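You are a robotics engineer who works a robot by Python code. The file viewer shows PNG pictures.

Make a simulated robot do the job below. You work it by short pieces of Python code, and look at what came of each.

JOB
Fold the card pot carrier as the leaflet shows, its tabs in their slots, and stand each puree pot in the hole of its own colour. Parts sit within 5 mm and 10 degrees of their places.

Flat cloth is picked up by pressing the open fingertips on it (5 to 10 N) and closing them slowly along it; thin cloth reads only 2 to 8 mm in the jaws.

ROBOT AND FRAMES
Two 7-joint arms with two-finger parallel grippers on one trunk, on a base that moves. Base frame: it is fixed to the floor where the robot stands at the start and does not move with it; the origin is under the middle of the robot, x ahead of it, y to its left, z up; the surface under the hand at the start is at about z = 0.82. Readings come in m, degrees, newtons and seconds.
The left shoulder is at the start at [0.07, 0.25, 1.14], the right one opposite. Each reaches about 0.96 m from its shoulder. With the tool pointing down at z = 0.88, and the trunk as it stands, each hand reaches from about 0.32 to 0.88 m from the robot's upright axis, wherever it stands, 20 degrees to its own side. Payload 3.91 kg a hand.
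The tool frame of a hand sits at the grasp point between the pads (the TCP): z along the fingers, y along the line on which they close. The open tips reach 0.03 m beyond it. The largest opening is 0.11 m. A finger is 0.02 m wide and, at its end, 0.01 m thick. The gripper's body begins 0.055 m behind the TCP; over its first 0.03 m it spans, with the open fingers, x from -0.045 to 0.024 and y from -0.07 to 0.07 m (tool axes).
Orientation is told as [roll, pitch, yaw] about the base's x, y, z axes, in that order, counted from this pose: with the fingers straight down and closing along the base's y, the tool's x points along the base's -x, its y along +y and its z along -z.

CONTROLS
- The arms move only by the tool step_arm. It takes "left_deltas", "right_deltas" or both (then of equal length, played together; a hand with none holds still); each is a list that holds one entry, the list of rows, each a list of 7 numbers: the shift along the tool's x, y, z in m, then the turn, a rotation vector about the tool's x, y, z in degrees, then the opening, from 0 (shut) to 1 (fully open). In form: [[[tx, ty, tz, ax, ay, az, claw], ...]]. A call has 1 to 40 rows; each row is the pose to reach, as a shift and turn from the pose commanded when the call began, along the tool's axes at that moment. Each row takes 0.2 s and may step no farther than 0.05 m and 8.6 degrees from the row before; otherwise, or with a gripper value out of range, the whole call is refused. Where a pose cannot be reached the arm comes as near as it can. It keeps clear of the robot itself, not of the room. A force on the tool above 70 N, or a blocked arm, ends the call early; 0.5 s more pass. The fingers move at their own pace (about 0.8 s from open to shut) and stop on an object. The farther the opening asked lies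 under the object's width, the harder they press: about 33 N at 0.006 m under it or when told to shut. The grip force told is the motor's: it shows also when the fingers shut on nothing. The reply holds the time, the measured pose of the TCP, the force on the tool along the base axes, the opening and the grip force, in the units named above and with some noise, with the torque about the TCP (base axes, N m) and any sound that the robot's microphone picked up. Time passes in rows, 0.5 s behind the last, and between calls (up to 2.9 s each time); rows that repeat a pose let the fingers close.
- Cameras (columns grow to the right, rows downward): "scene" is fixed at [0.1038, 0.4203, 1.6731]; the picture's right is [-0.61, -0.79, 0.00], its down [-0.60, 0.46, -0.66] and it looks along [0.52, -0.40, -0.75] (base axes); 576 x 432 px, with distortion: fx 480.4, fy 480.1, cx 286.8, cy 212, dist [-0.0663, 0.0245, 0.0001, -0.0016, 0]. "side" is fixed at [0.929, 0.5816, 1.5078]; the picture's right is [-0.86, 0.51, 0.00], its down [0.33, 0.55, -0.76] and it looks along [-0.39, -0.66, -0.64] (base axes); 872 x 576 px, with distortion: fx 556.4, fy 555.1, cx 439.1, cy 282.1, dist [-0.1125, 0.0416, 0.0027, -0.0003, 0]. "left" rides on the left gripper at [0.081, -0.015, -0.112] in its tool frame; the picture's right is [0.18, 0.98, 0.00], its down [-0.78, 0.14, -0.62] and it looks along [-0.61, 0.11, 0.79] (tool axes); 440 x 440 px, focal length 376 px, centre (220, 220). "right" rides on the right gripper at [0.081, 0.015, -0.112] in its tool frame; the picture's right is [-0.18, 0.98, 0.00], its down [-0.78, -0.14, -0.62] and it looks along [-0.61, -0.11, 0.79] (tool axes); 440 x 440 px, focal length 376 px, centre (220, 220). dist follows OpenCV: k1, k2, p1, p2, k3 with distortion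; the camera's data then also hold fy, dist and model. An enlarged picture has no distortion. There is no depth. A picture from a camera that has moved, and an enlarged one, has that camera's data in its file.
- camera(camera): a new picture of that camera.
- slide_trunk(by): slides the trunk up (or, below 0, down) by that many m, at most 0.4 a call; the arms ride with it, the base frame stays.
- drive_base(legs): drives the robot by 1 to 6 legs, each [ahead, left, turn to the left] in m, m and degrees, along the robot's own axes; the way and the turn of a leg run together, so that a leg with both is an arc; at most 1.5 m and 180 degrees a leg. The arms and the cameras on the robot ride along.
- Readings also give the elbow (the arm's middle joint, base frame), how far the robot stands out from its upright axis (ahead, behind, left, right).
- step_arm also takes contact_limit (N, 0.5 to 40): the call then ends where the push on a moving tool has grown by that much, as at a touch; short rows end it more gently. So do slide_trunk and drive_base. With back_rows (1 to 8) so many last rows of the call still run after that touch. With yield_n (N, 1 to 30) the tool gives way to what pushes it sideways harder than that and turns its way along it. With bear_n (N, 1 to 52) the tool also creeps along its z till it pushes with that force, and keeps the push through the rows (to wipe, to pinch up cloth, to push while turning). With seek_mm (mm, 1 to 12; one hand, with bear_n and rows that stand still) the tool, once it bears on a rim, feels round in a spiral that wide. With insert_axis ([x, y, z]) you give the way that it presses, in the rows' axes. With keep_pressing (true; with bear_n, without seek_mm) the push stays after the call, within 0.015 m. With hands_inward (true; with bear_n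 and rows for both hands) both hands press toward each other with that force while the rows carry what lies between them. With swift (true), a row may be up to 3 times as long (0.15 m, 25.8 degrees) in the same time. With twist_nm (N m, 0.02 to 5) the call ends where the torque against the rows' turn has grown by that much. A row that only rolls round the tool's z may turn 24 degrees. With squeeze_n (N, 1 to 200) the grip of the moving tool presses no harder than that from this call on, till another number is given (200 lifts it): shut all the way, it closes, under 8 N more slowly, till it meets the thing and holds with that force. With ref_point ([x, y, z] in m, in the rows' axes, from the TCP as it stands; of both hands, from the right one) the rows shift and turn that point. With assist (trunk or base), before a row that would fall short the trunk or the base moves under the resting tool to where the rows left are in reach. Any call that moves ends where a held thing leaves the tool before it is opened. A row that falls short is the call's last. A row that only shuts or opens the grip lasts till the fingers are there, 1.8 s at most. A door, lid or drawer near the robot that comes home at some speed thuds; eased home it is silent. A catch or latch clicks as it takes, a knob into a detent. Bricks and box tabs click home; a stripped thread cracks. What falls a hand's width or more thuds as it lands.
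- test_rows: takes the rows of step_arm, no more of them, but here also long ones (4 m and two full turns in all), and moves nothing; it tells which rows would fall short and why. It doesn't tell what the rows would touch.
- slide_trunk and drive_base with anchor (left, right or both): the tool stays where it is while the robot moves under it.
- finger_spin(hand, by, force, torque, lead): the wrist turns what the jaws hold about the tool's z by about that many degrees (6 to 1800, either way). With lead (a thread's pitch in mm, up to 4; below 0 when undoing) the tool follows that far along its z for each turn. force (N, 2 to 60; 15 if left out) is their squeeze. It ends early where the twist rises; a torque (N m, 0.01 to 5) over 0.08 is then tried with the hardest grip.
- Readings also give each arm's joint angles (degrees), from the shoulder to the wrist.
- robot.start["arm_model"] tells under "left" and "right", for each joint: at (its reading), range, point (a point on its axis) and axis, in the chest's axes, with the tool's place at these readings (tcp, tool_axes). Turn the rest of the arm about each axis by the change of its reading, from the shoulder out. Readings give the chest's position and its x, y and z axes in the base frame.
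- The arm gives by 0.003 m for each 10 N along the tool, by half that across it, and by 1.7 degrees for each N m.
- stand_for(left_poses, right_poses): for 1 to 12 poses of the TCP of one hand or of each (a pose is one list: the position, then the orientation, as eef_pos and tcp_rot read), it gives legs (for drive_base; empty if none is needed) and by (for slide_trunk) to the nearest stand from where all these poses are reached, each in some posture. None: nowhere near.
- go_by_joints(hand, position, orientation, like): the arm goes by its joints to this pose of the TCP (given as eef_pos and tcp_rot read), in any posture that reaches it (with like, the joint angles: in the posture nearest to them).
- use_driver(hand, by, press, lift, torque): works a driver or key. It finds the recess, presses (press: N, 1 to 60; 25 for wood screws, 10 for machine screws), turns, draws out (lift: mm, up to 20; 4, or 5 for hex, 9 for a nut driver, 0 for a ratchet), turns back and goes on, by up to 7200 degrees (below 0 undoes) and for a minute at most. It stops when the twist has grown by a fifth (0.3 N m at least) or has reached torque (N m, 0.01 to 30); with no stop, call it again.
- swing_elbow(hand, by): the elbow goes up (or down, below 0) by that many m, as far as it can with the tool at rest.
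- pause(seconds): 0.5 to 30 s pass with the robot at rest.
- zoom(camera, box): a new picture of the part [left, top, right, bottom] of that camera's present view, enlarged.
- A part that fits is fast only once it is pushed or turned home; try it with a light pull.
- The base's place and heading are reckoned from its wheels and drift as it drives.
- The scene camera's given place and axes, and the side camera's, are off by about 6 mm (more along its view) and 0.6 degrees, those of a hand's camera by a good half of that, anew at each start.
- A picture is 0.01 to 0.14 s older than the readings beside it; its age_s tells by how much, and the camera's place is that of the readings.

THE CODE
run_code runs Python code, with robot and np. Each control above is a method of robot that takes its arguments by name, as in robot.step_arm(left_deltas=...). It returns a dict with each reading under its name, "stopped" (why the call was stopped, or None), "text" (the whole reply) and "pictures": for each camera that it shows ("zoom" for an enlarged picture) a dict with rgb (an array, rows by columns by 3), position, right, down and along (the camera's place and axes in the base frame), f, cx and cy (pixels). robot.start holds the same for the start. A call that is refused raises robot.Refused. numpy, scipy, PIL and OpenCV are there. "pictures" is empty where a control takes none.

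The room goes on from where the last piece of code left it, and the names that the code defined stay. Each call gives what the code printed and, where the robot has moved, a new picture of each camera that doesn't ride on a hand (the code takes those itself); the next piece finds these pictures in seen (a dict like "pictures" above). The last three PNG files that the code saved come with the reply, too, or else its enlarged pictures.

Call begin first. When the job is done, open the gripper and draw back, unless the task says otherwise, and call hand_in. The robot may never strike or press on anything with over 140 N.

Request:
begin()

```text
The code runs in /workdir/runs/start0.
t: 0.0
left_eef_pos: [0.6018, 0.2553, 1.1052]
left_tcp_rot: [0.0, 0.1, -0.1]
left_contact_force: [-0.4, 0.4, 0.0]
left_torque: [0.01, 0.0, 0.0]
left_width: 0.1099
left_grip_force: 0.1
left_joint angles: [88.1, 42.5, -63.4, 94.9, 90.7, -115.3, 52.2]
left_elbow: [0.3771, 0.5069, 1.1383]
right_eef_pos: [0.4972, -0.6088, 1.0651]
right_tcp_rot: [0.0, 0.1, 0.0]
right_contact_force: [0.3, -0.8, 0.9]
right_torque: [-0.01, -0.01, 0.02]
right_width: 0.11
right_grip_force: 0.0
right_joint angles: [106.9, -4.2, 91.7, 91.5, -106.7, -89.1, -86.9]
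right_elbow: [0.4554, -0.2425, 1.2533]
trunk travel left (down, up): [-0.575, 0.365]
robot x, y, heading: [-0.0001, 0.0015, 0.0]
stands out: [0.66, 0.29, 0.592, 0.679]
chest position: [0.0051, 0.0008, 1.1397]
chest axes: [[1.0, 0.0, -0.0043], [0.0, 1.0, -0.0001], [0.0043, 0.0001, 1.0]]
at 0 s; pictures: scene, side
```

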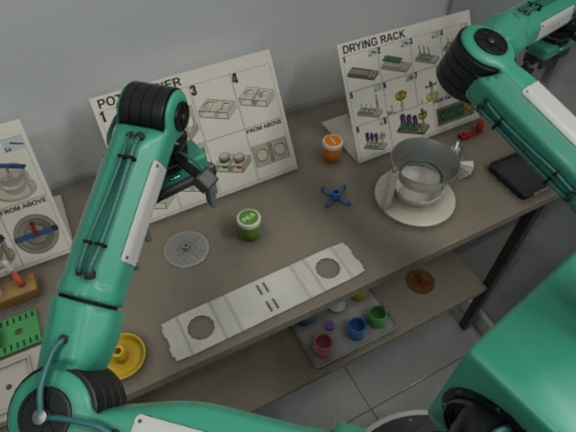

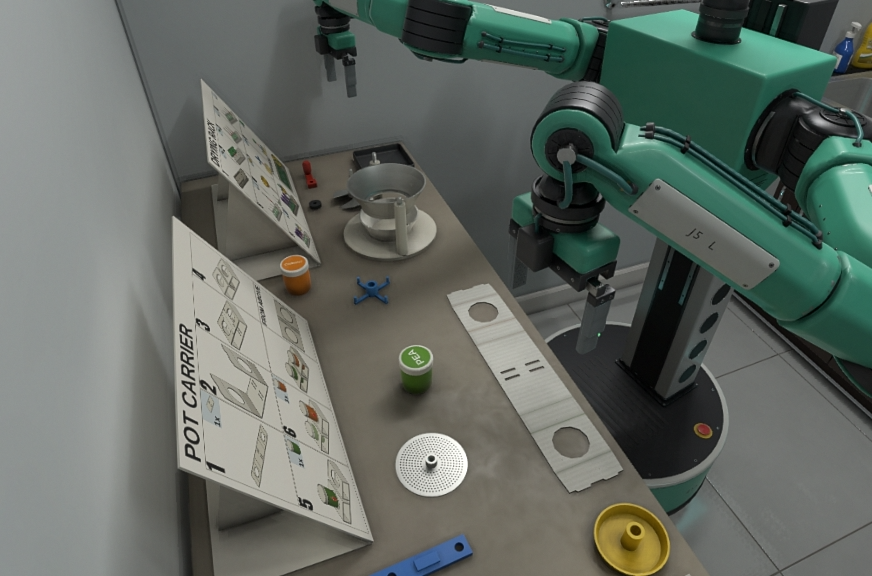

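```python
from PIL import Image
import cv2
def save(p,name,scale=1):
    im=Image.fromarray(np.asarray(p['rgb']).astype(np.uint8))
    if scale!=1: im=im.resize((int(im.width*scale),int(im.height*scale)),Image.LANCZOS)
    im.save(name)
z=robot.zoom(camera='side',box=[160,200,400,560]);save(z['pictures']['zoom'],'a.png')
z=robot.zoom(camera='scene',box=[140,210,380,380]);save(z['pictures']['zoom'],'b.png')
z=robot.camera(camera='left');save(z['pictures']['left'],'c.png',2)
print(z['text'])
print(robot.start.keys())
print(robot.start['arm_model'])
```

```text
taken
dict_keys(['stopped', 'text', 't', 'left_eef_pos', 'left_tcp_rot', 'left_contact_force', 'left_torque', 'left_width', 'left_grip_force', 'left_joint angles', 'left_elbow', 'right_eef_pos', 'right_tcp_rot', 'right_contact_force', 'right_torque', 'right_width', 'right_grip_force', 'right_joint angles', 'right_elbow', 'trunk travel left (down, up)', 'robot x, y, heading', 'stands out', 'chest position', 'chest axes', 'pictures', 'arm_model'])
{'left': {'at': [88.14, 42.49, -63.38, 94.94, 90.66, -115.28, 52.25], 'range': [[-66.0, 170.0], [-23.0, 147.0], [-147.0, 147.0], [2.0, 144.0], [-164.0, 164.0], [-115.0, 115.0], [-172.0, 172.0]], 'point': [[0.0651, 0.1743, 0.0006], [0.0651, 0.2499, 0.0006], [0.1536, 0.331, -0.0019], [0.3723, 0.5069, 0.001], [0.4532, 0.4346, 0.0523], [0.5917, 0.2547, 0.1608], [0.5921, 0.2547, 0.1058]], 'axis': [[0.0, -1.0, -0.0001], [0.0282, -0.0001, 0.9996], [-0.7371, -0.6755, 0.0207], [0.2774, -0.3304, -0.9022], [-0.5504, 0.715, -0.4311], [-0.7906, -0.6123, -0.006], [-0.0075, -0.0002, 1.0]], 'slides': [False, False, False, False, False, False, False], 'tcp': [0.5931, 0.2547, -0.0292], 'tool_axes': [[-1.0, 0.0, -0.0075], [0.0, 1.0, 0.0002], [0.0075, 0.0002, -1.0]]}, 'right': {'at': [106.95, -4.18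, 91.72, 91.49, -106.7, -89.13, -86.94], 'range': [[-66.0, 170.0], [-23.0, 147.0], [-147.0, 147.0], [2.0, 144.0], [-164.0, 164.0], [-115.0, 115.0], [-172.0, 172.0]], 'point': [[0.0651, -0.1745, 0.0006], [0.0651, -0.2501, 0.0006], [0.1794, -0.2413, 0.036], [0.4478, -0.2409, 0.1184], [0.4732, -0.3582, 0.1225], [0.4867, -0.6094, 0.1188], [0.4871, -0.6094, 0.0638]], 'axis': [[0.0, -1.0, -0.0001], [0.2956, 0.0001, -0.9553], [0.9528, 0.0728, 0.2949], [0.2934, 0.03, -0.9555], [0.0536, -0.9985, -0.0149], [-0.9985, -0.0535, -0.0076], [0.0076, 0.0001, -1.0]], 'slides': [False, False, False, False, False, False, False], 'tcp': [0.4881, -0.6094, -0.0712], 'tool_axes': [[-1.0, -0.0001, -0.0076], [-0.0001, 1.0, 0.0001], [0.0076, 0.0001, -1.0]]}}
at 0 s; pictures: a.png, b.png, c.png
```

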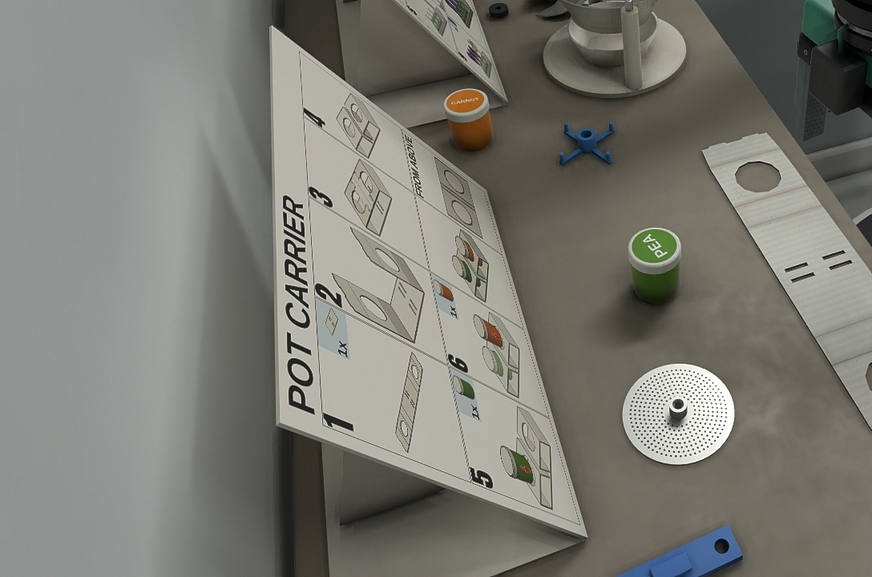

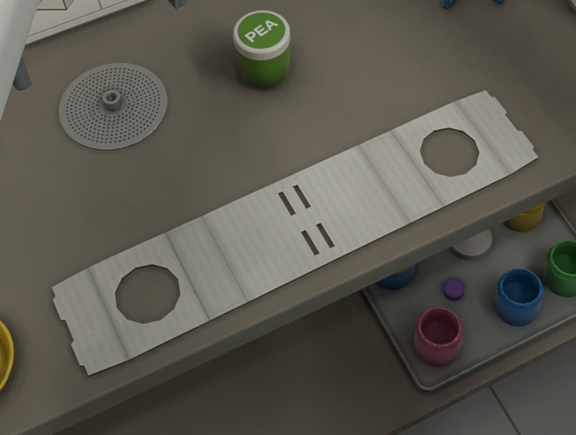

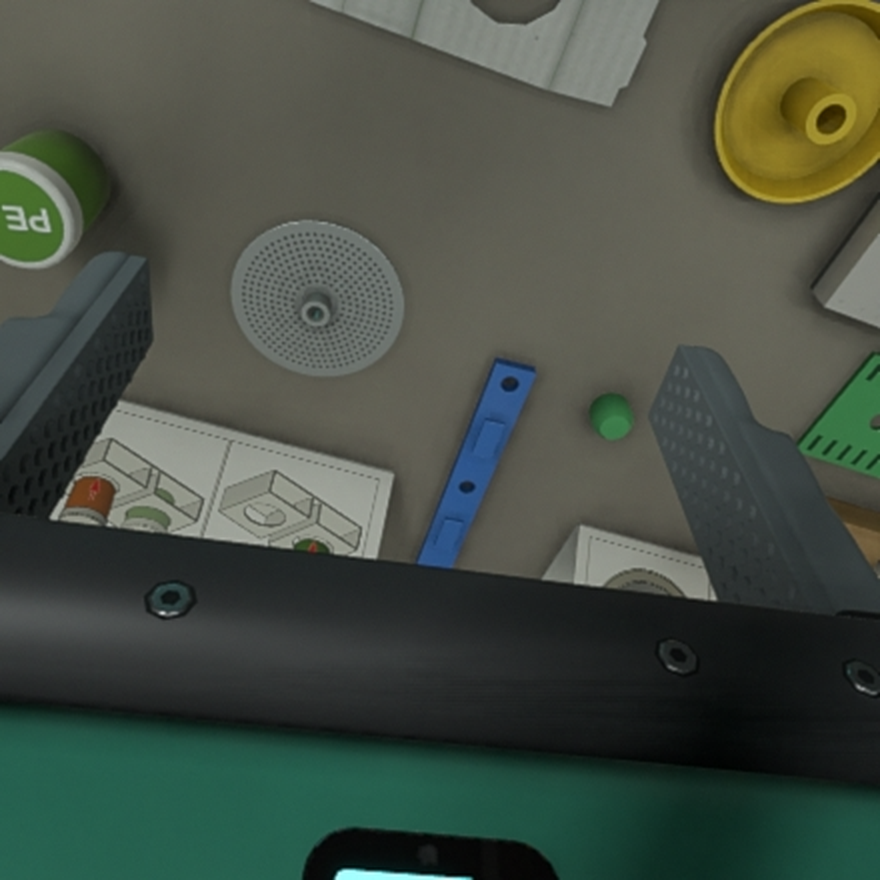

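```python
from scipy.spatial.transform import Rotation as Ro, Slerp
np.set_printoptions(precision=4,suppress=True,linewidth=150)
R0=np.diag([-1.,1,-1])
def rpy2R(r): return Ro.from_euler('xyz',r,degrees=True).as_matrix()@R0
def R2rpy(R): return Ro.from_matrix(R@R0.T).as_euler('xyz',degrees=True)
S={'last':robot.start}
CMD={h:[np.array(robot.start[h+'_eef_pos']),rpy2R(robot.start[h+'_tcp_rot']),1.0] for h in('left','right')}
def upd(r):
    S['last']=r
    return r
def meas(h,r=None):
    r=r or S['last']; return np.array(r[h+'_eef_pos']),rpy2R(r[h+'_tcp_rot'])
def resync(h):
    p,R=meas(h); CMD[h][0]=p; CMD[h][1]=R
def brief(r=None,hs=('left','right')):
    r=r or S['last']
    for h in hs:
        print(h,'t',r['t'],'p',r[h+'_eef_pos'],'rot',r[h+'_tcp_rot'],'F',r[h+'_contact_force'],'T',r[h+'_torque'],'w',r[h+'_width'],'g',r[h+'_grip_force'])
    if r.get('stopped'): print('STOPPED',r['stopped'])
    for l in r['text'].split('\n'):
        if any(k in l.lower() for k in('sound','heard','short','click','thud')): print('  >>',l)
def interp(h,wps,step=0.03,astep=6.):
    # wps: list of (pos,R,claw); returns absolute poses
    p,R,c=CMD[h]; out=[]
    for (p2,R2,c2) in wps:
        p2=p if p2 is None else np.array(p2,float); R2=R if R2 is None else (rpy2R(R2) if np.shape(R2)==(3,) else R2); c2=c if c2 is None else c2
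        rv=Ro.from_matrix(R.T@R2).as_rotvec()
        n=max(1,int(np.ceil(max(np.linalg.norm(p2-p)/step,np.degrees(np.linalg.norm(rv))/astep)-1e-6)))
        for i in range(1,n+1):
            s=i/n; out.append((p+(p2-p)*s,R@Ro.from_rotvec(rv*s).as_matrix(),c2))
        p,R,c=p2,R2,c2
    return out
def torows(h,poses):
    p0,Rr,_=CMD[h]
    return [[*map(float,Rr.T@(p-p0)),*map(float,Ro.from_matrix(Rr.T@R).as_rotvec(degrees=True)),float(c)] for p,R,c in poses]
def play(L=None,Rt=None,quiet=False,**kw):
    P={h:x for h,x in(('left',L),('right',Rt)) if x}
    n=max(len(x) for x in P.values())
    for h in P: P[h]=list(P[h])+[P[h][-1]]*(n-len(P[h]))
    for i in range(0,n,40):
        a={h+'_deltas':[torows(h,x[i:i+40])] for h,x in P.items()}
        r=upd(robot.step_arm(**a,**kw))
        for h,x in P.items():
            CMD[h]=list(x[i:i+40][-1])
        if r['stopped']:
            for h in P: resync(h)
            break
    if not quiet: brief(r,tuple(P))
    return r
def mv(h,p=None,R=None,c=None,step=0.03,astep=6.,hold=0,**kw):
    ps=interp(h,[(p,R,c)],step,astep); ps+= [ps[-1]]*hold
    return play(**{('L' if h=='left' else 'Rt'):ps},**kw)
def path(h,wps,step=0.03,astep=6.,hold=0,**kw):
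    ps=interp(h,wps,step,astep); ps+= [ps[-1]]*hold
    return play(**{('L' if h=='left' else 'Rt'):ps},**kw)
def test(h,wps):
    p,R,c=CMD[h]; ps=[]
    for (p2,R2,c2) in wps:
        p=p if p2 is None else np.array(p2,float); R=R if R2 is None else (rpy2R(R2) if np.shape(R2)==(3,) else R2)
        ps.append((p,R,c))
    r=robot.test_rows(**{h+'_deltas':[torows(h,ps)]}); print(r['text']); return r
def cam(c,name=None,scale=2,flip=False):
    p=robot.camera(camera=c)['pictures'][c]
    if name: save(p,name,scale)
    return p
def zoom(c,box,name=None,scale=1):
    p=robot.zoom(camera=c,box=box)['pictures']['zoom']
    if name: save(p,name,scale)
    return p
def ray(p,u,v):
    f=p['f']; fy=p.get('fy',f)
    if p.get('dist') is not None:
        K=np.array([[f,0,p['cx']],[0,fy,p['cy']],[0,0,1.]])
        x,y=cv2.undistortPoints(np.array([[[u,v]]],float),K,np.array(p['dist'],float))[0,0]
    else: x,y=(u-p['cx'])/f,(v-p['cy'])/fy
    d=np.array(p['right'])*x+np.array(p['down'])*y+np.array(p['along'])
    return np.array(p['position']),d/np.linalg.norm(d)
def onz(p,u,v,z):
    o,d=ray(p,u,v); return o+d*(z-o[2])/d[2]
def proj(p,X):
    X=np.atleast_2d(X)-np.array(p['position'])
    c=np.stack([X@np.array(p['right']),X@np.array(p['down']),X@np.array(p['along'])],1)
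    f=p['f']; fy=p.get('fy',f)
    K=np.array([[f,0,p['cx']],[0,fy,p['cy']],[0,0,1.]])
    d=np.array(p['dist'],float) if p.get('dist') is not None else np.zeros(5)
    return cv2.projectPoints(c,np.zeros(3),np.zeros(3),K,d)[0][:,0]
def tri(obs):
    A=np.zeros((3,3));b=np.zeros(3)
    for p,u,v in obs:
        o,d=ray(p,u,v); M=np.eye(3)-np.outer(d,d); A+=M;b+=M@o
    X=np.linalg.solve(A,b)
    return X,[np.linalg.norm(np.cross(X-ray(*o)[0],ray(*o)[1])) for o in obs]
sc=robot.start['pictures']['scene'];sd=robot.start['pictures']['side']
print({k:v for k,v in sc.items() if k!='rgb'})
for n,a,b in [('pea top',(248,218),(416,356)),('carrot top',(332,141),(294,263)),('holeL',(201,327),(570,442)),('holeR',(327,268),(483,311)),('leaf bl',(297,168),(319,329))]:
    print(n,tri([(sc,*a),(sd,*b)]))
print(onz(sc,297,168,0.82),onz(sd,372,541,.82))
```

```text
{'position': array([0.1038, 0.4203, 1.6731]), 'right': array([-0.607 , -0.7947,  0.    ]), 'down': array([-0.5977,  0.4566, -0.659 ]), 'along': array([ 0.5237, -0.4   , -0.7522]), 'f': 480.4, 'cx': 286.8, 'cy': 212.0, 'fy': 480.1, 'dist': array([-0.0663,  0.0245,  0.0001, -0.0016,  0.    ]), 'model': 'radial', 'age_s': 0.082}
pea top (array([0.6759, 0.0876, 0.9015]), [np.float64(0.002155941806615005), np.float64(0.0021559418066149695)])
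carrot top (array([ 0.7557, -0.2164,  0.9024]), [np.float64(0.0018795233453776476), np.float64(0.0018795233453776348)])
holeL (array([0.5467, 0.2907, 0.8443]), [np.float64(0.00473477981977109), np.float64(0.004734779819771131)])
holeR (array([0.5031, 0.0121, 0.8489]), [np.float64(0.002446824080368171), np.float64(0.0024468240803681737)])
leaf bl (array([ 0.7658, -0.109 ,  0.8492]), [np.float64(0.014903945253212064), np.float64(0.014903945253212217)])
[ 0.8013 -0.1455  0.82  ] [0.8415 0.2702 0.82  ]
at 0 s; pictures: none, as the robot has not moved
```

```python
mv('left',[0.48,0.58,1.10],[0,0,0])
zoom('scene',[85,40,305,225],'a.png',2)
zoom('scene',[90,85,200,175],'b.png',2)
zoom('scene',[185,55,295,145],'c.png',2)
```

```text
left t 3.7 p [0.4801, 0.5811, 1.1034] rot [0.0, 0.1, -0.1] F [-0.1, -0.2, 0.3] T [0.01, 0.0, 0.0] w 0.1099 g 0.0
at 4 s; pictures: scene, side, a.png, b.png, c.png
```

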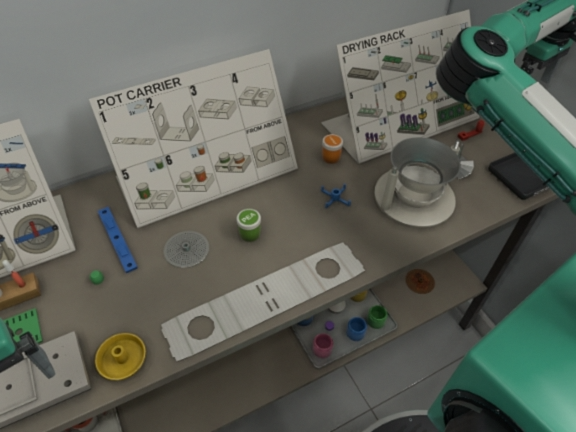

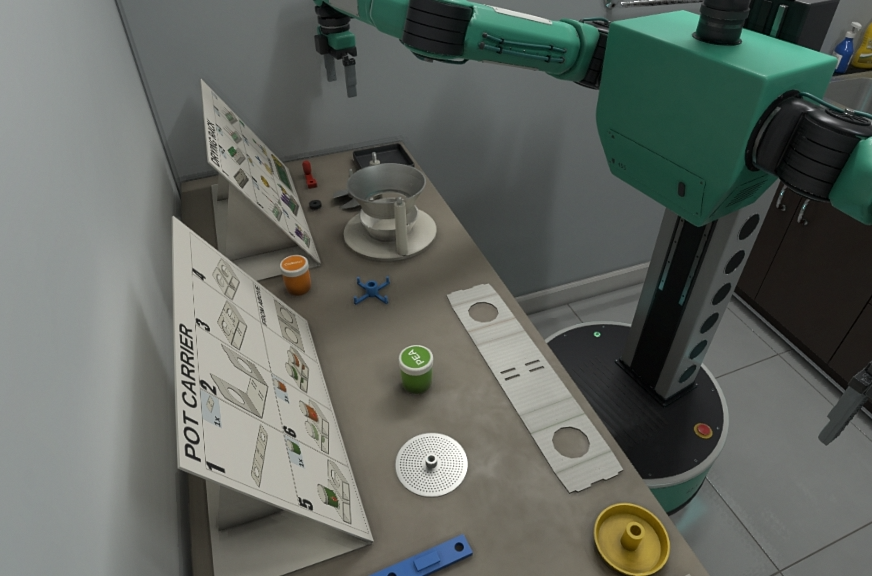

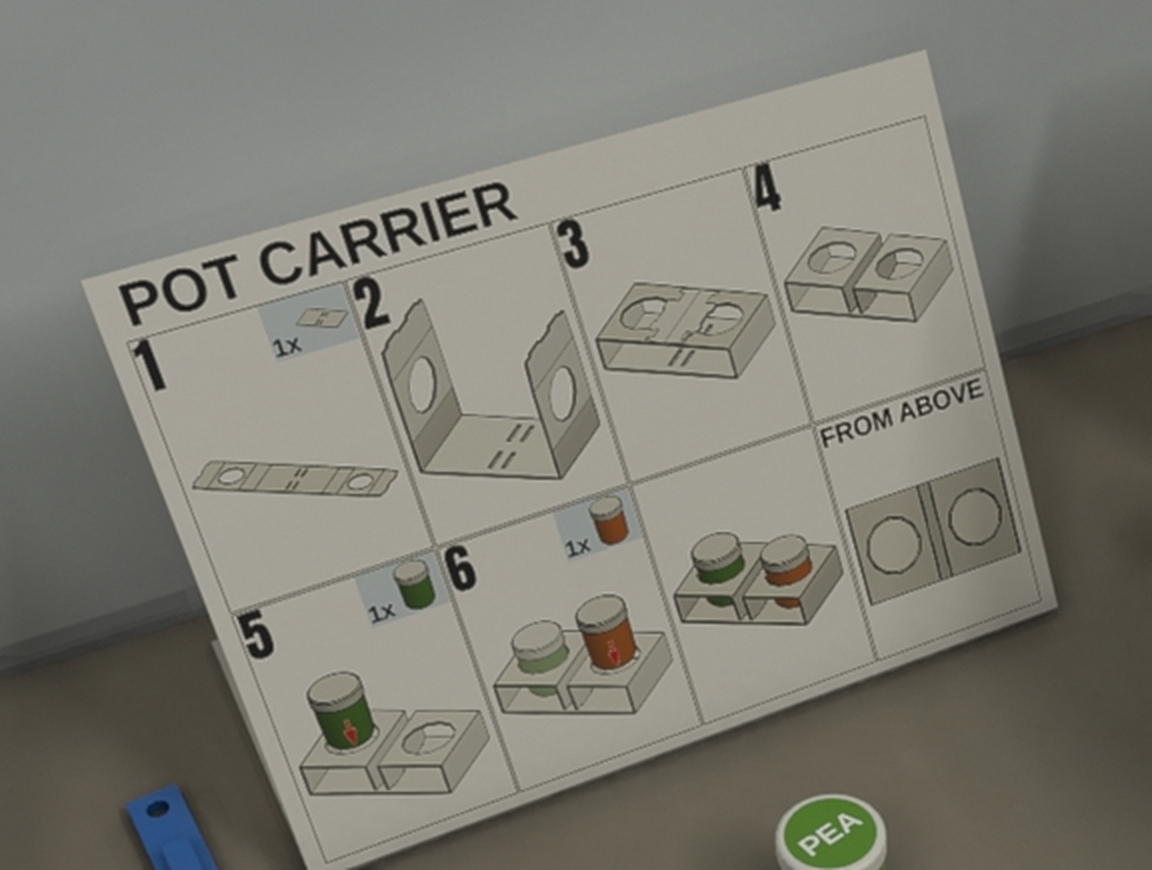

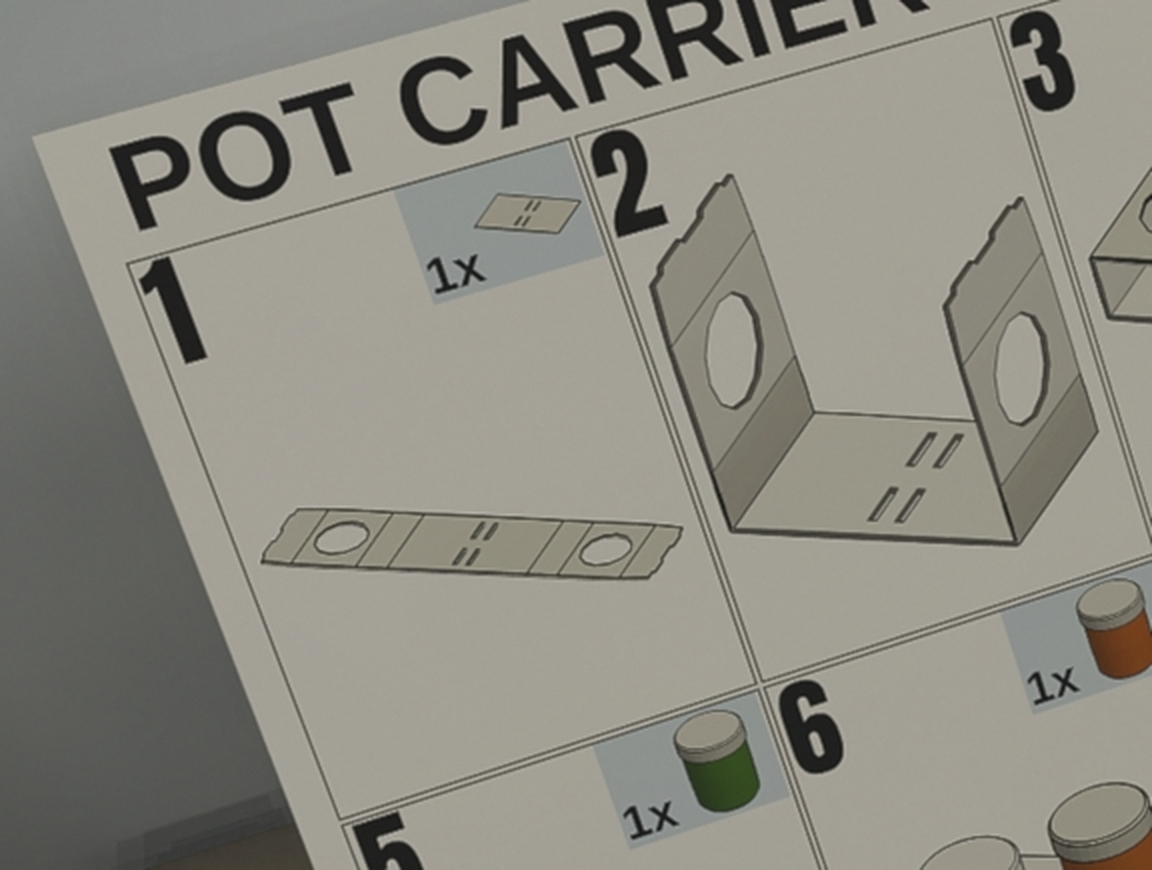

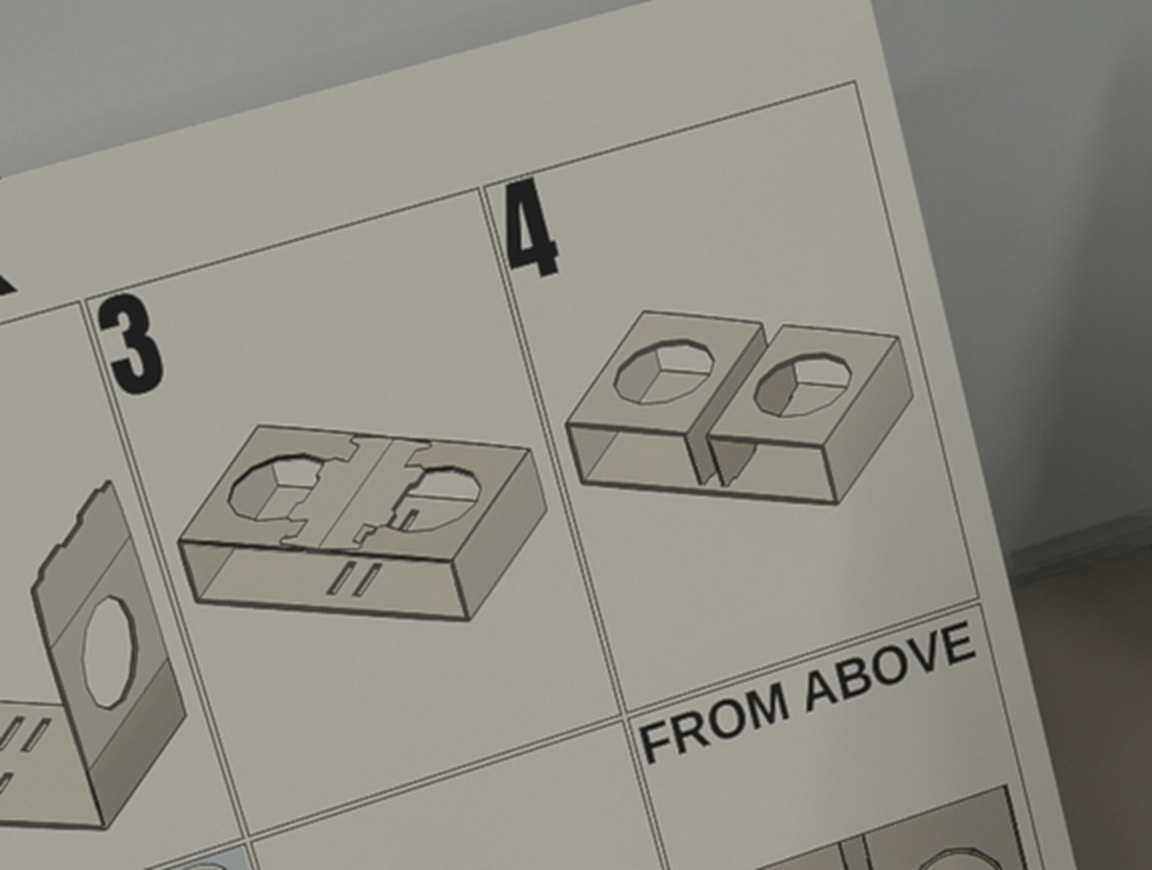

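```python
zoom('scene',[120,110,300,225],'a.png',2)
zA=zoom('scene',[155,270,275,365],'b.png',2)
zB=zoom('scene',[255,230,375,320],'c.png',2)
```

```text
at 4 s; pictures: a.png, b.png, c.png
```

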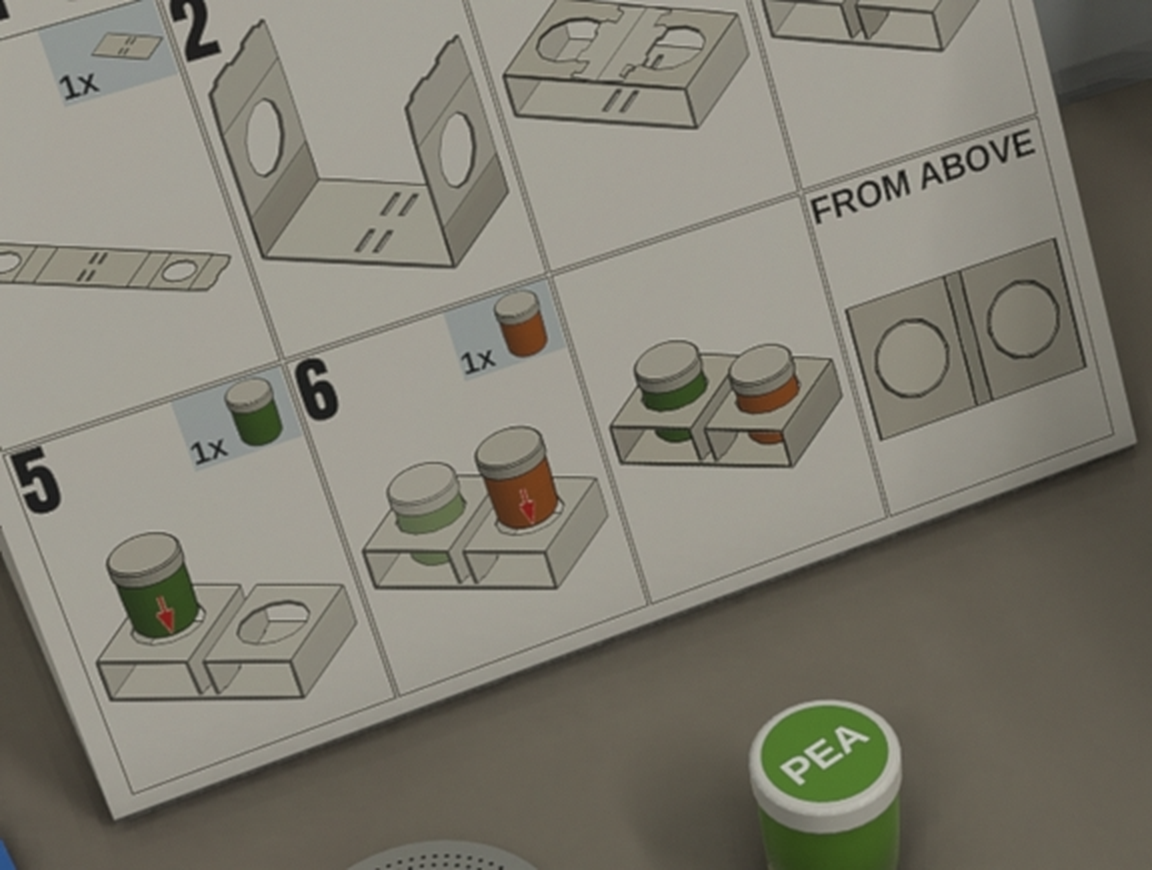

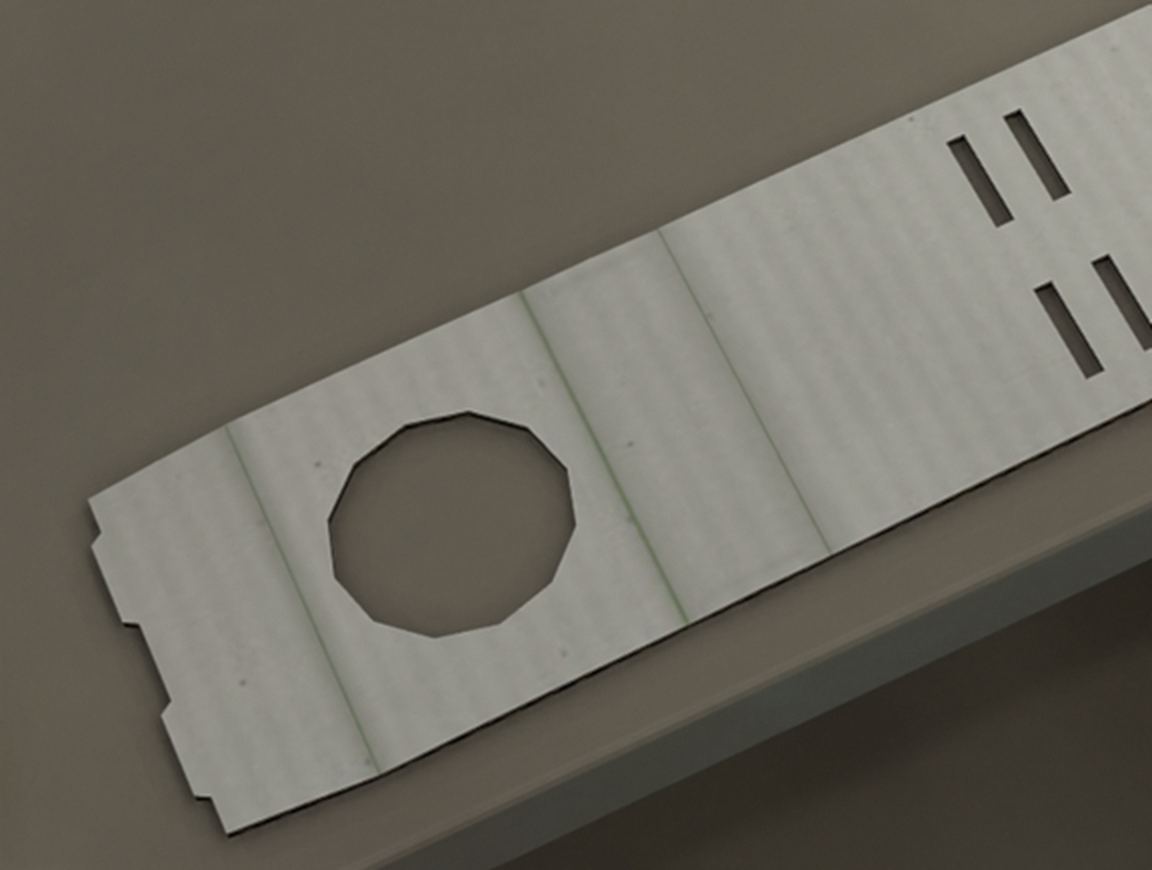

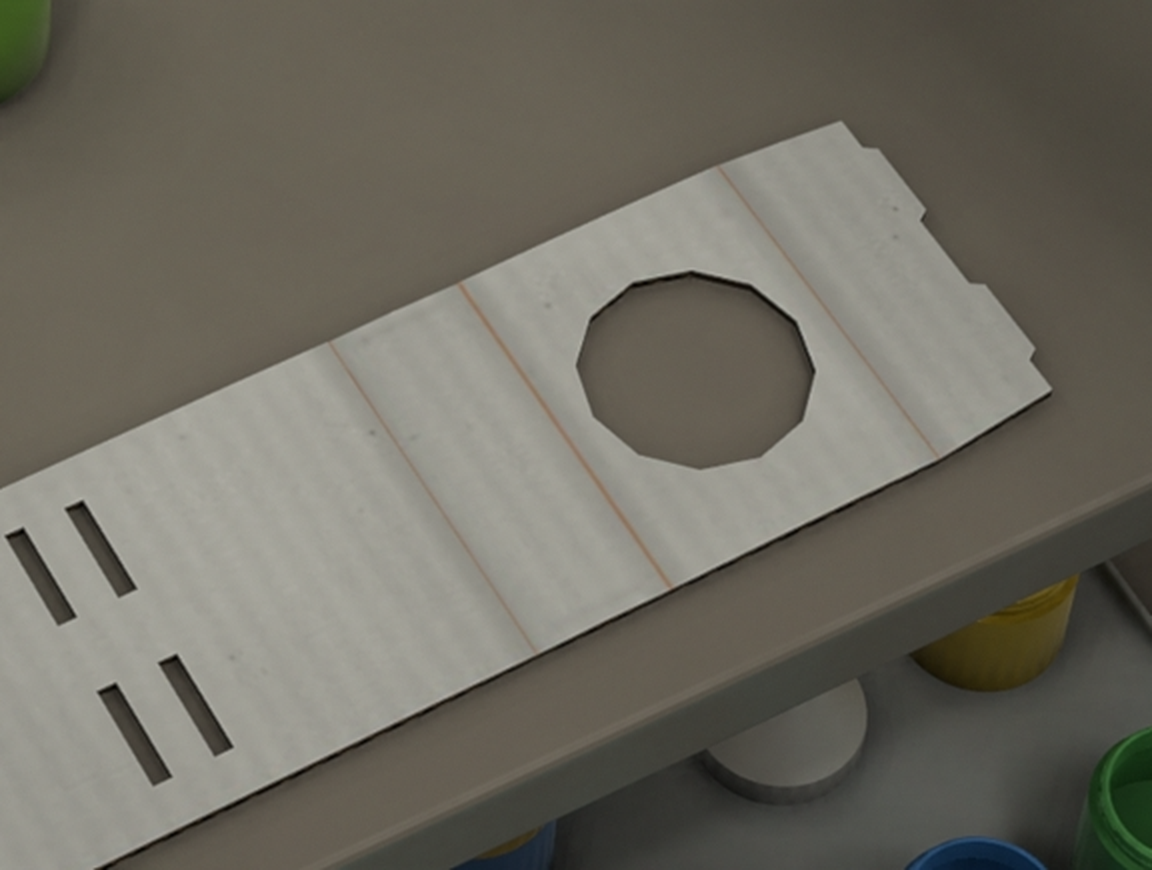

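```python
print(onz(sc,420,180,0.9),onz(sc,415,200,0.84),onz(sc,120,355,0.84))
mv('left',[0.46,0.28,1.10],[0,0,0])
mv('left',[0.47,0.28,0.95],[0,0,0],hold=2)
print(S['last']['left_joint angles'],S['last']['left_elbow'])
V={}
V['L1']=cam('left','a.png')
mv('left',[0.46,0.15,0.95],[0,0,0],hold=2)
V['L2']=cam('left','b.png')
mv('left',[0.45,0.02,0.95],[0,0,0],hold=2)
V['L3']=cam('left','c.png')
print(S['last']['left_joint angles'],S['last']['left_elbow'])
```

```text
[ 0.5344 -0.2922  0.9   ] [ 0.5294 -0.2873  0.84  ] [0.5915 0.4348 0.84  ]
left t 7.0 p [0.46, 0.2786, 1.1006] rot [0.0, 0.1, -0.1] F [-0.2, -0.2, 0.2] T [0.0, 0.03, 0.0] w 0.1099 g 0.0
left t 8.8 p [0.4681, 0.2792, 0.9525] rot [0.0, 0.1, -0.1] F [0.0, 0.0, 0.3] T [-0.01, 0.01, 0.02] w 0.1099 g 0.0
[84.9, 62.4, -84.2, 124.2, 88.7, -92.4, 61.6] [0.274, 0.596, 1.1268]
left t 10.4 p [0.4603, 0.1477, 0.9506] rot [0.0, 0.1, -0.1] F [-0.3, 0.6, 0.5] T [0.01, -0.01, 0.01] w 0.1099 g 0.0
left t 12.6 p [0.4502, 0.0193, 0.95] rot [0.0, 0.1, -0.1] F [-0.2, -0.3, -0.1] T [0.0, 0.01, -0.03] w 0.1099 g 0.2
[85.6, 23.2, -86.0, 116.5, 87.3, -93.8, 93.0] [0.4425, 0.3885, 1.1191]
at 13 s; pictures: scene, side, a.png, b.png, c.png
```

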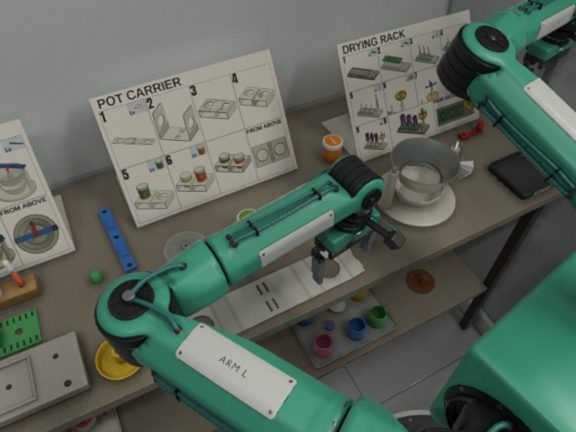

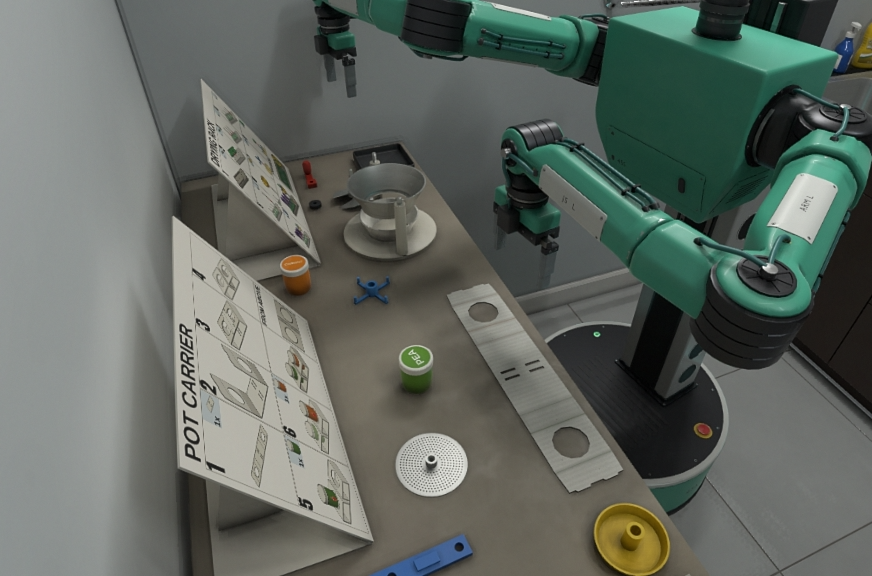

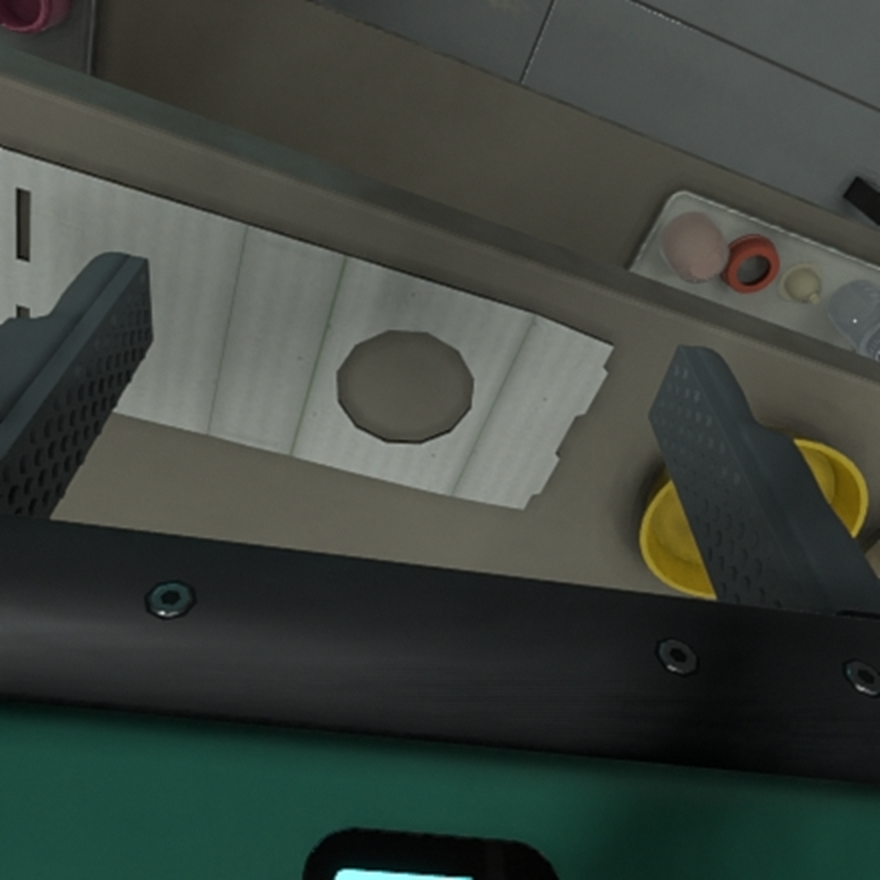

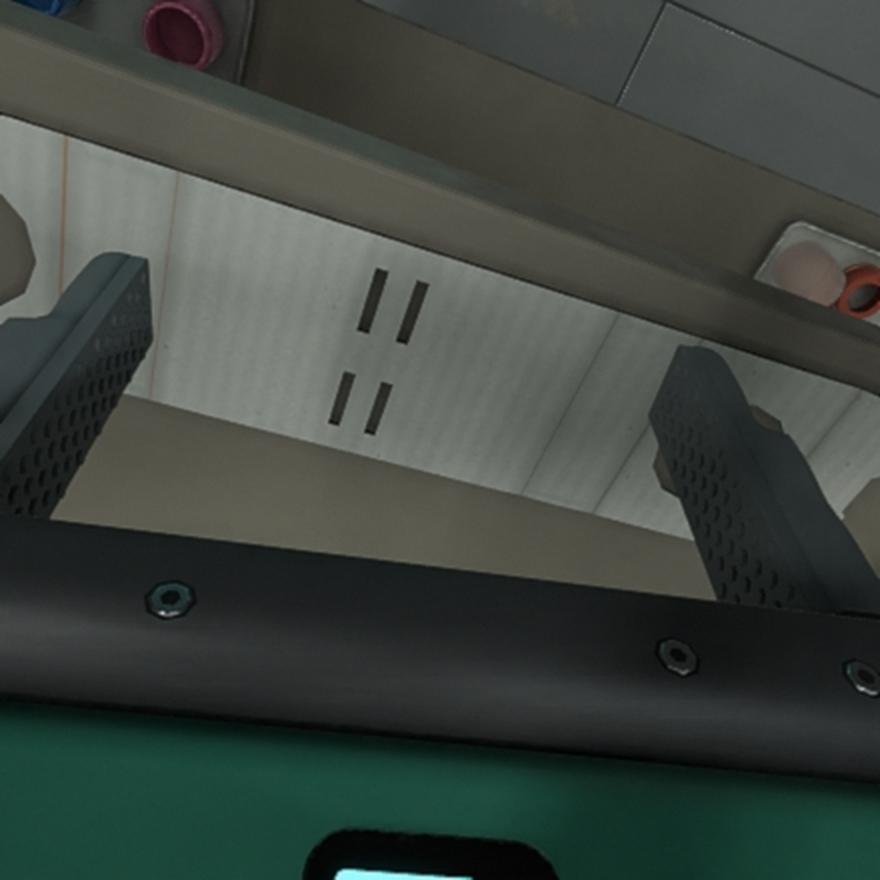

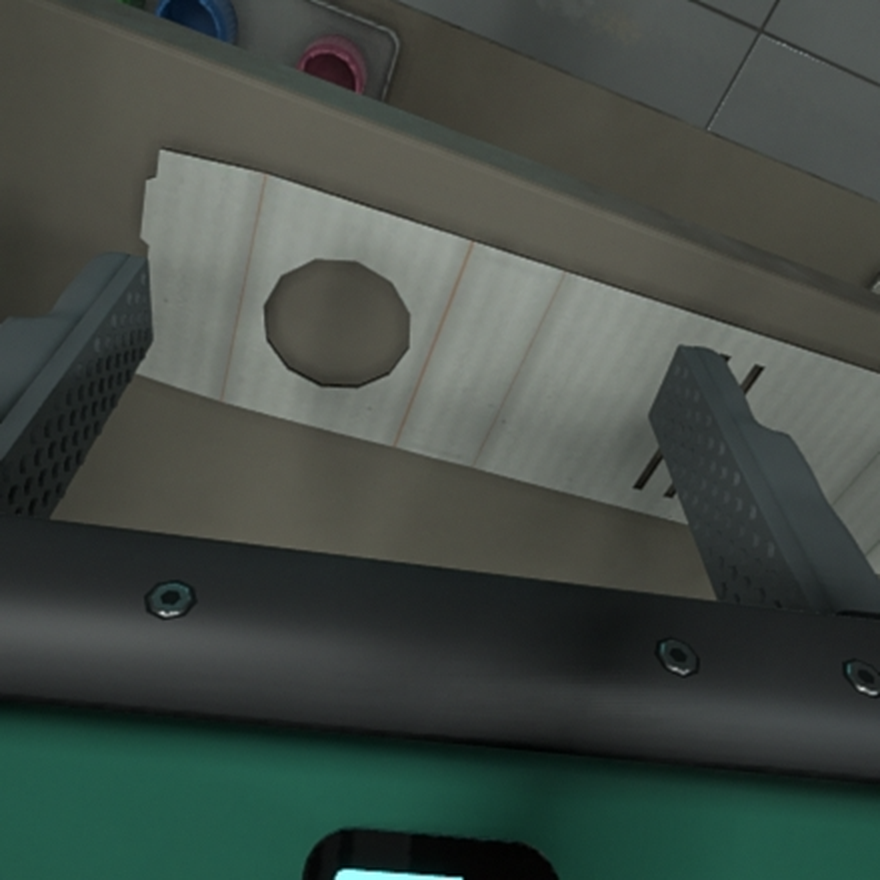

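```python
def h2(k,u,v): return (V[k],u/2-0.25,v/2-0.25)
print(tri([h2('L1',247,225),h2('L2',617,313)]))
print(tri([h2('L1',209,432),h2('L2',523,494)]))
print(tri([h2('L1',292,455),h2('L2',594,513)]))
print(tri([h2('L3',563,271),h2('L2',179,172)]))
print(tri([h2('L3',476,465),h2('L2',152,400)]))
print(tri([h2('L3',473,241),h2('L2',66,135)]))
def z2(p,u,v): return (p,u/2-.25,v/2-.25)
print(tri([z2(zA,832,553),h2('L1',247,225)]),tri([z2(zA,658,230),h2('L1',209,432)]))
print({k:v for k,v in V['L1'].items() if k!='rgb'})
```

```text
(array([0.4955, 0.2193, 0.8224]), [np.float64(0.0003039209968912071), np.float64(0.0003039209968911895)])
(array([0.5839, 0.2069, 0.8247]), [np.float64(0.000468445225151277), np.float64(0.00046844522515125545)])
(array([0.59  , 0.2402, 0.824 ]), [np.float64(0.0007551767714169391), np.float64(0.0007551767714168488)])
(array([0.4721, 0.0672, 0.8224]), [np.float64(0.00010705928630033777), np.float64(0.00010705928630060152)])
(array([0.561 , 0.0552, 0.8247]), [np.float64(0.0006004687381890431), np.float64(0.0006004687381889438)])
(array([0.4662, 0.0343, 0.8243]), [np.float64(6.339963349870202e-05), np.float64(6.339963349851201e-05)])
(array([0.4928, 0.2238, 0.8378]), [np.float64(0.003950875585254305), np.float64(0.003950875585254354)]) (array([0.6142, 0.199 , 0.7881]), [np.float64(0.0010193180313736478), np.float64(0.0010193180313736749)])
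{'position': array([0.3885, 0.2647, 1.0642]), 'right': array([-0.1795,  0.9838,  0.002 ]), 'down': array([0.7759, 0.1403, 0.6151]), 'along': array([ 0.6048,  0.112 , -0.7884]), 'f': 375.9, 'cx': 220.0, 'cy': 220.0, 'age_s': 0.022}
at 13 s; pictures: none, as the robot has not moved
```

```python
zc=0.823
pts={}
for k,n,u,v in [('L1','L1n',247,225),('L1','L1f',209,432),('L1','L2n',346,258),('L1','L2f',292,455),('L1','L3n',533,315),('L1','L3f',453,496),('L1','L4n',614,346),('L1','L4f',524,509),
 ('L3','R1n',563,271),('L3','R1f',476,465),('L3','R2n',473,241),('L3','R2f',396,445),('L3','R3n',266,173),('L3','R3f',222,401),('L3','R4n',161,149),
 ('L2','sRn0',382,269),('L2','sRn1',364,331),('L2','sRf0',349,373),('L2','sRf1',334,424),('L2','sLn0',422,282),('L2','sLn1',402,343),('L2','sLf0',387,383),('L2','sLf1',370,433)]:
    pts[n]=onz(*h2(k,u,v),zc); print(n,pts[n])
for k,u,v in [('L1',0,82),('L1',880,397),('L3',100,20),('L3',880,325)]: print('edge',onz(*h2(k,u,v),0.82))
mv('left',[0.60,0.0,0.95],[0,0,0],0.0)
mv('left',[0.60,0.0,0.865],hold=1)
r=mv('left',[0.60,0.0,0.83],step=0.002,contact_limit=3)
print(r['text'])
```

```text
L1n [0.4956 0.2194 0.823 ]
L1f [0.5859 0.2064 0.823 ]
L2n [0.5014 0.2529 0.823 ]
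L2f [0.5919 0.24   0.823 ]
L3n [0.5112 0.3215 0.823 ]
L3f [0.6025 0.3097 0.823 ]
L4n [0.5184 0.3543 0.823 ]
L4f [0.6045 0.3418 0.823 ]
R1n [0.4717 0.067  0.823 ]
R1f [0.5615 0.0555 0.823 ]
R2n [0.4667 0.0344 0.823 ]
R2f [0.557  0.0215 0.823 ]
R3n [ 0.4562 -0.0345  0.823 ]
R3f [ 0.5475 -0.0479  0.823 ]
R4n [ 0.4545 -0.0667  0.823 ]
sRn0 [0.4932 0.1346 0.823 ]
sRn1 [0.5182 0.1314 0.823 ]
sRf0 [0.5371 0.1279 0.823 ]
sRf1 [0.562  0.1246 0.823 ]
sLn0 [0.4955 0.1488 0.823 ]
sLn1 [0.5207 0.1456 0.823 ]
sLf0 [0.539  0.1426 0.823 ]
sLf1 [0.5639 0.1392 0.823 ]
edge [0.4652 0.1449 0.82  ]
edge [0.5235 0.4662 0.82  ]
edge [ 0.4221 -0.0831  0.82  ]
edge [0.473  0.1874 0.82  ]
left t 14.3 p [0.5997, -0.0023, 0.9526] rot [0.1, 0.0, -0.1] F [-0.5, -1.1, -0.4] T [-0.03, 0.02, -0.02] w 0.0002 g 25.4
left t 15.5 p [0.5992, -0.0007, 0.8634] rot [0.2, -0.2, 0.0] F [-0.3, 0.6, 0.4] T [-0.01, 0.0, -0.01] w 0.0002 g 25.6
left t 17.9 p [0.6012, 0.0001, 0.849] rot [0.2, -0.2, 0.0] F [-0.5, 0.2, 0.1] T [0.0, 0.02, -0.01] w 0.0002 g 25.1
STOPPED stopped in row 10 (left hand): the force on the tool changed by as much as was asked; the commanded pose now lies on the row's line, as far along as the tool got
t: 17.9
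left_eef_pos: [0.6012, 0.0001, 0.849]
left_tcp_rot: [0.2, -0.2, 0.0]
left_contact_force: [-0.5, 0.2, 0.1]
left_torque: [0.0, 0.02, -0.01]
left_width: 0.0002
left_grip_force: 25.1
left_joint angles: [79.9, 16.0, -90.5, 86.1, 80.2, -86.0, 70.6]
left_elbow: [0.4541, 0.34, 1.0725]
right_eef_pos: [0.497, -0.6105, 1.0626]
right_tcp_rot: [0.0, 0.1, 0.0]
right_contact_force: [0.6, -0.7, 0.2]
right_torque: [-0.02, -0.02, 0.0]
right_width: 0.11
right_grip_force: 0.0
right_joint angles: [107.1, -4.2, 92.0, 91.5, -106.9, -88.9, -86.9]
right_elbow: [0.4521, -0.2443, 1.2564]
left joints allow a turn about the tool's z of: [240.0, -100.0]
trunk travel left (down, up): [-0.575, 0.365]
robot x, y, heading: [-0.0001, 0.0015, 0.0]
stands out: [0.65, 0.29, 0.407, 0.68]
chest position: [0.0049, -0.0009, 1.1406]
chest axes: [[1.0, 0.0, -0.0045], [0.0, 1.0, 0.0008], [0.0045, -0.0008, 1.0]]
stopped in row 10 (left hand): the force on the tool changed by as much as was asked; the commanded pose now lies on the row's line, as far along as the tool got
at 18 s; pictures: scene, side
```

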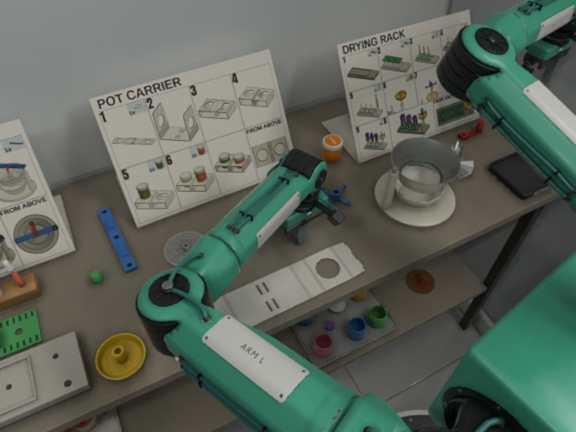

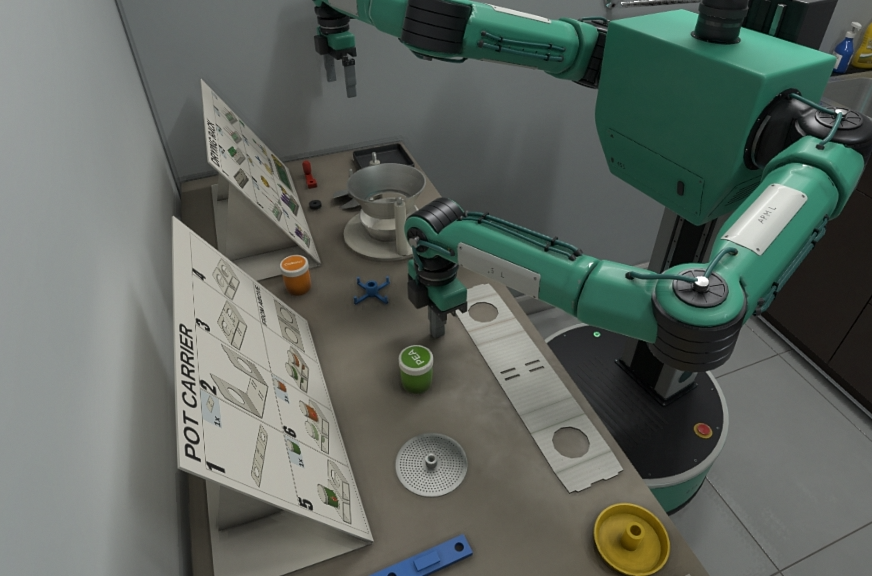

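```python
def probe(h,x,y,zs):
    for z in zs:
        r=mv(h,[x,y,z],step=0.002,hold=4,quiet=True)
        print(z,r[h+'_eef_pos'],r[h+'_contact_force'])
        if r[h+'_contact_force'][2]>7: break
probe('left',0.601,0.0,[0.850,0.849,0.848,0.847,0.846])
mv('left',[0.6,0,0.87],quiet=True); mv('left',[0.523,0.095,0.87],quiet=True);mv('left',[0.523,0.095,0.856],quiet=True,hold=1)
probe('left',0.523,0.095,[0.854,0.853,0.852,0.851,0.850,0.849,0.848])
mv('left',[0.523,0.095,0.89])
zoom('left',[110,110,330,330],'a.png',2)
```

```text
0.85 [0.6007, -0.0006, 0.8509] [-0.1, -0.6, 0.2]
0.849 [0.601, -0.0006, 0.8505] [0.0, 0.1, -0.6]
0.848 [0.6011, -0.0005, 0.8504] [0.1, 0.6, 2.4]
0.847 [0.6011, -0.0005, 0.8504] [-0.1, 1.1, 4.7]
0.846 [0.6011, -0.0005, 0.8504] [-0.4, 0.9, 6.5]
0.854 [0.5223, 0.0947, 0.8573] [0.5, -0.1, 0.3]
0.853 [0.522, 0.0936, 0.8557] [0.0, 0.1, 1.0]
0.852 [0.5225, 0.0931, 0.8539] [0.8, 0.4, 0.2]
0.851 [0.5225, 0.0944, 0.8531] [-0.3, -0.4, 0.5]
0.85 [0.5225, 0.0944, 0.8531] [-0.7, -0.9, 2.2]
0.849 [0.5225, 0.0943, 0.853] [0.9, 1.8, 6.9]
0.848 [0.5224, 0.0945, 0.853] [0.3, -0.8, 8.5]
left t 34.7 p [0.5215, 0.0952, 0.892] rot [0.1, -0.2, 0.1] F [-0.6, -0.6, 0.4] T [-0.03, -0.01, 0.0] w 0.0002 g 25.7
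at 35 s; pictures: scene, side, a.png
```

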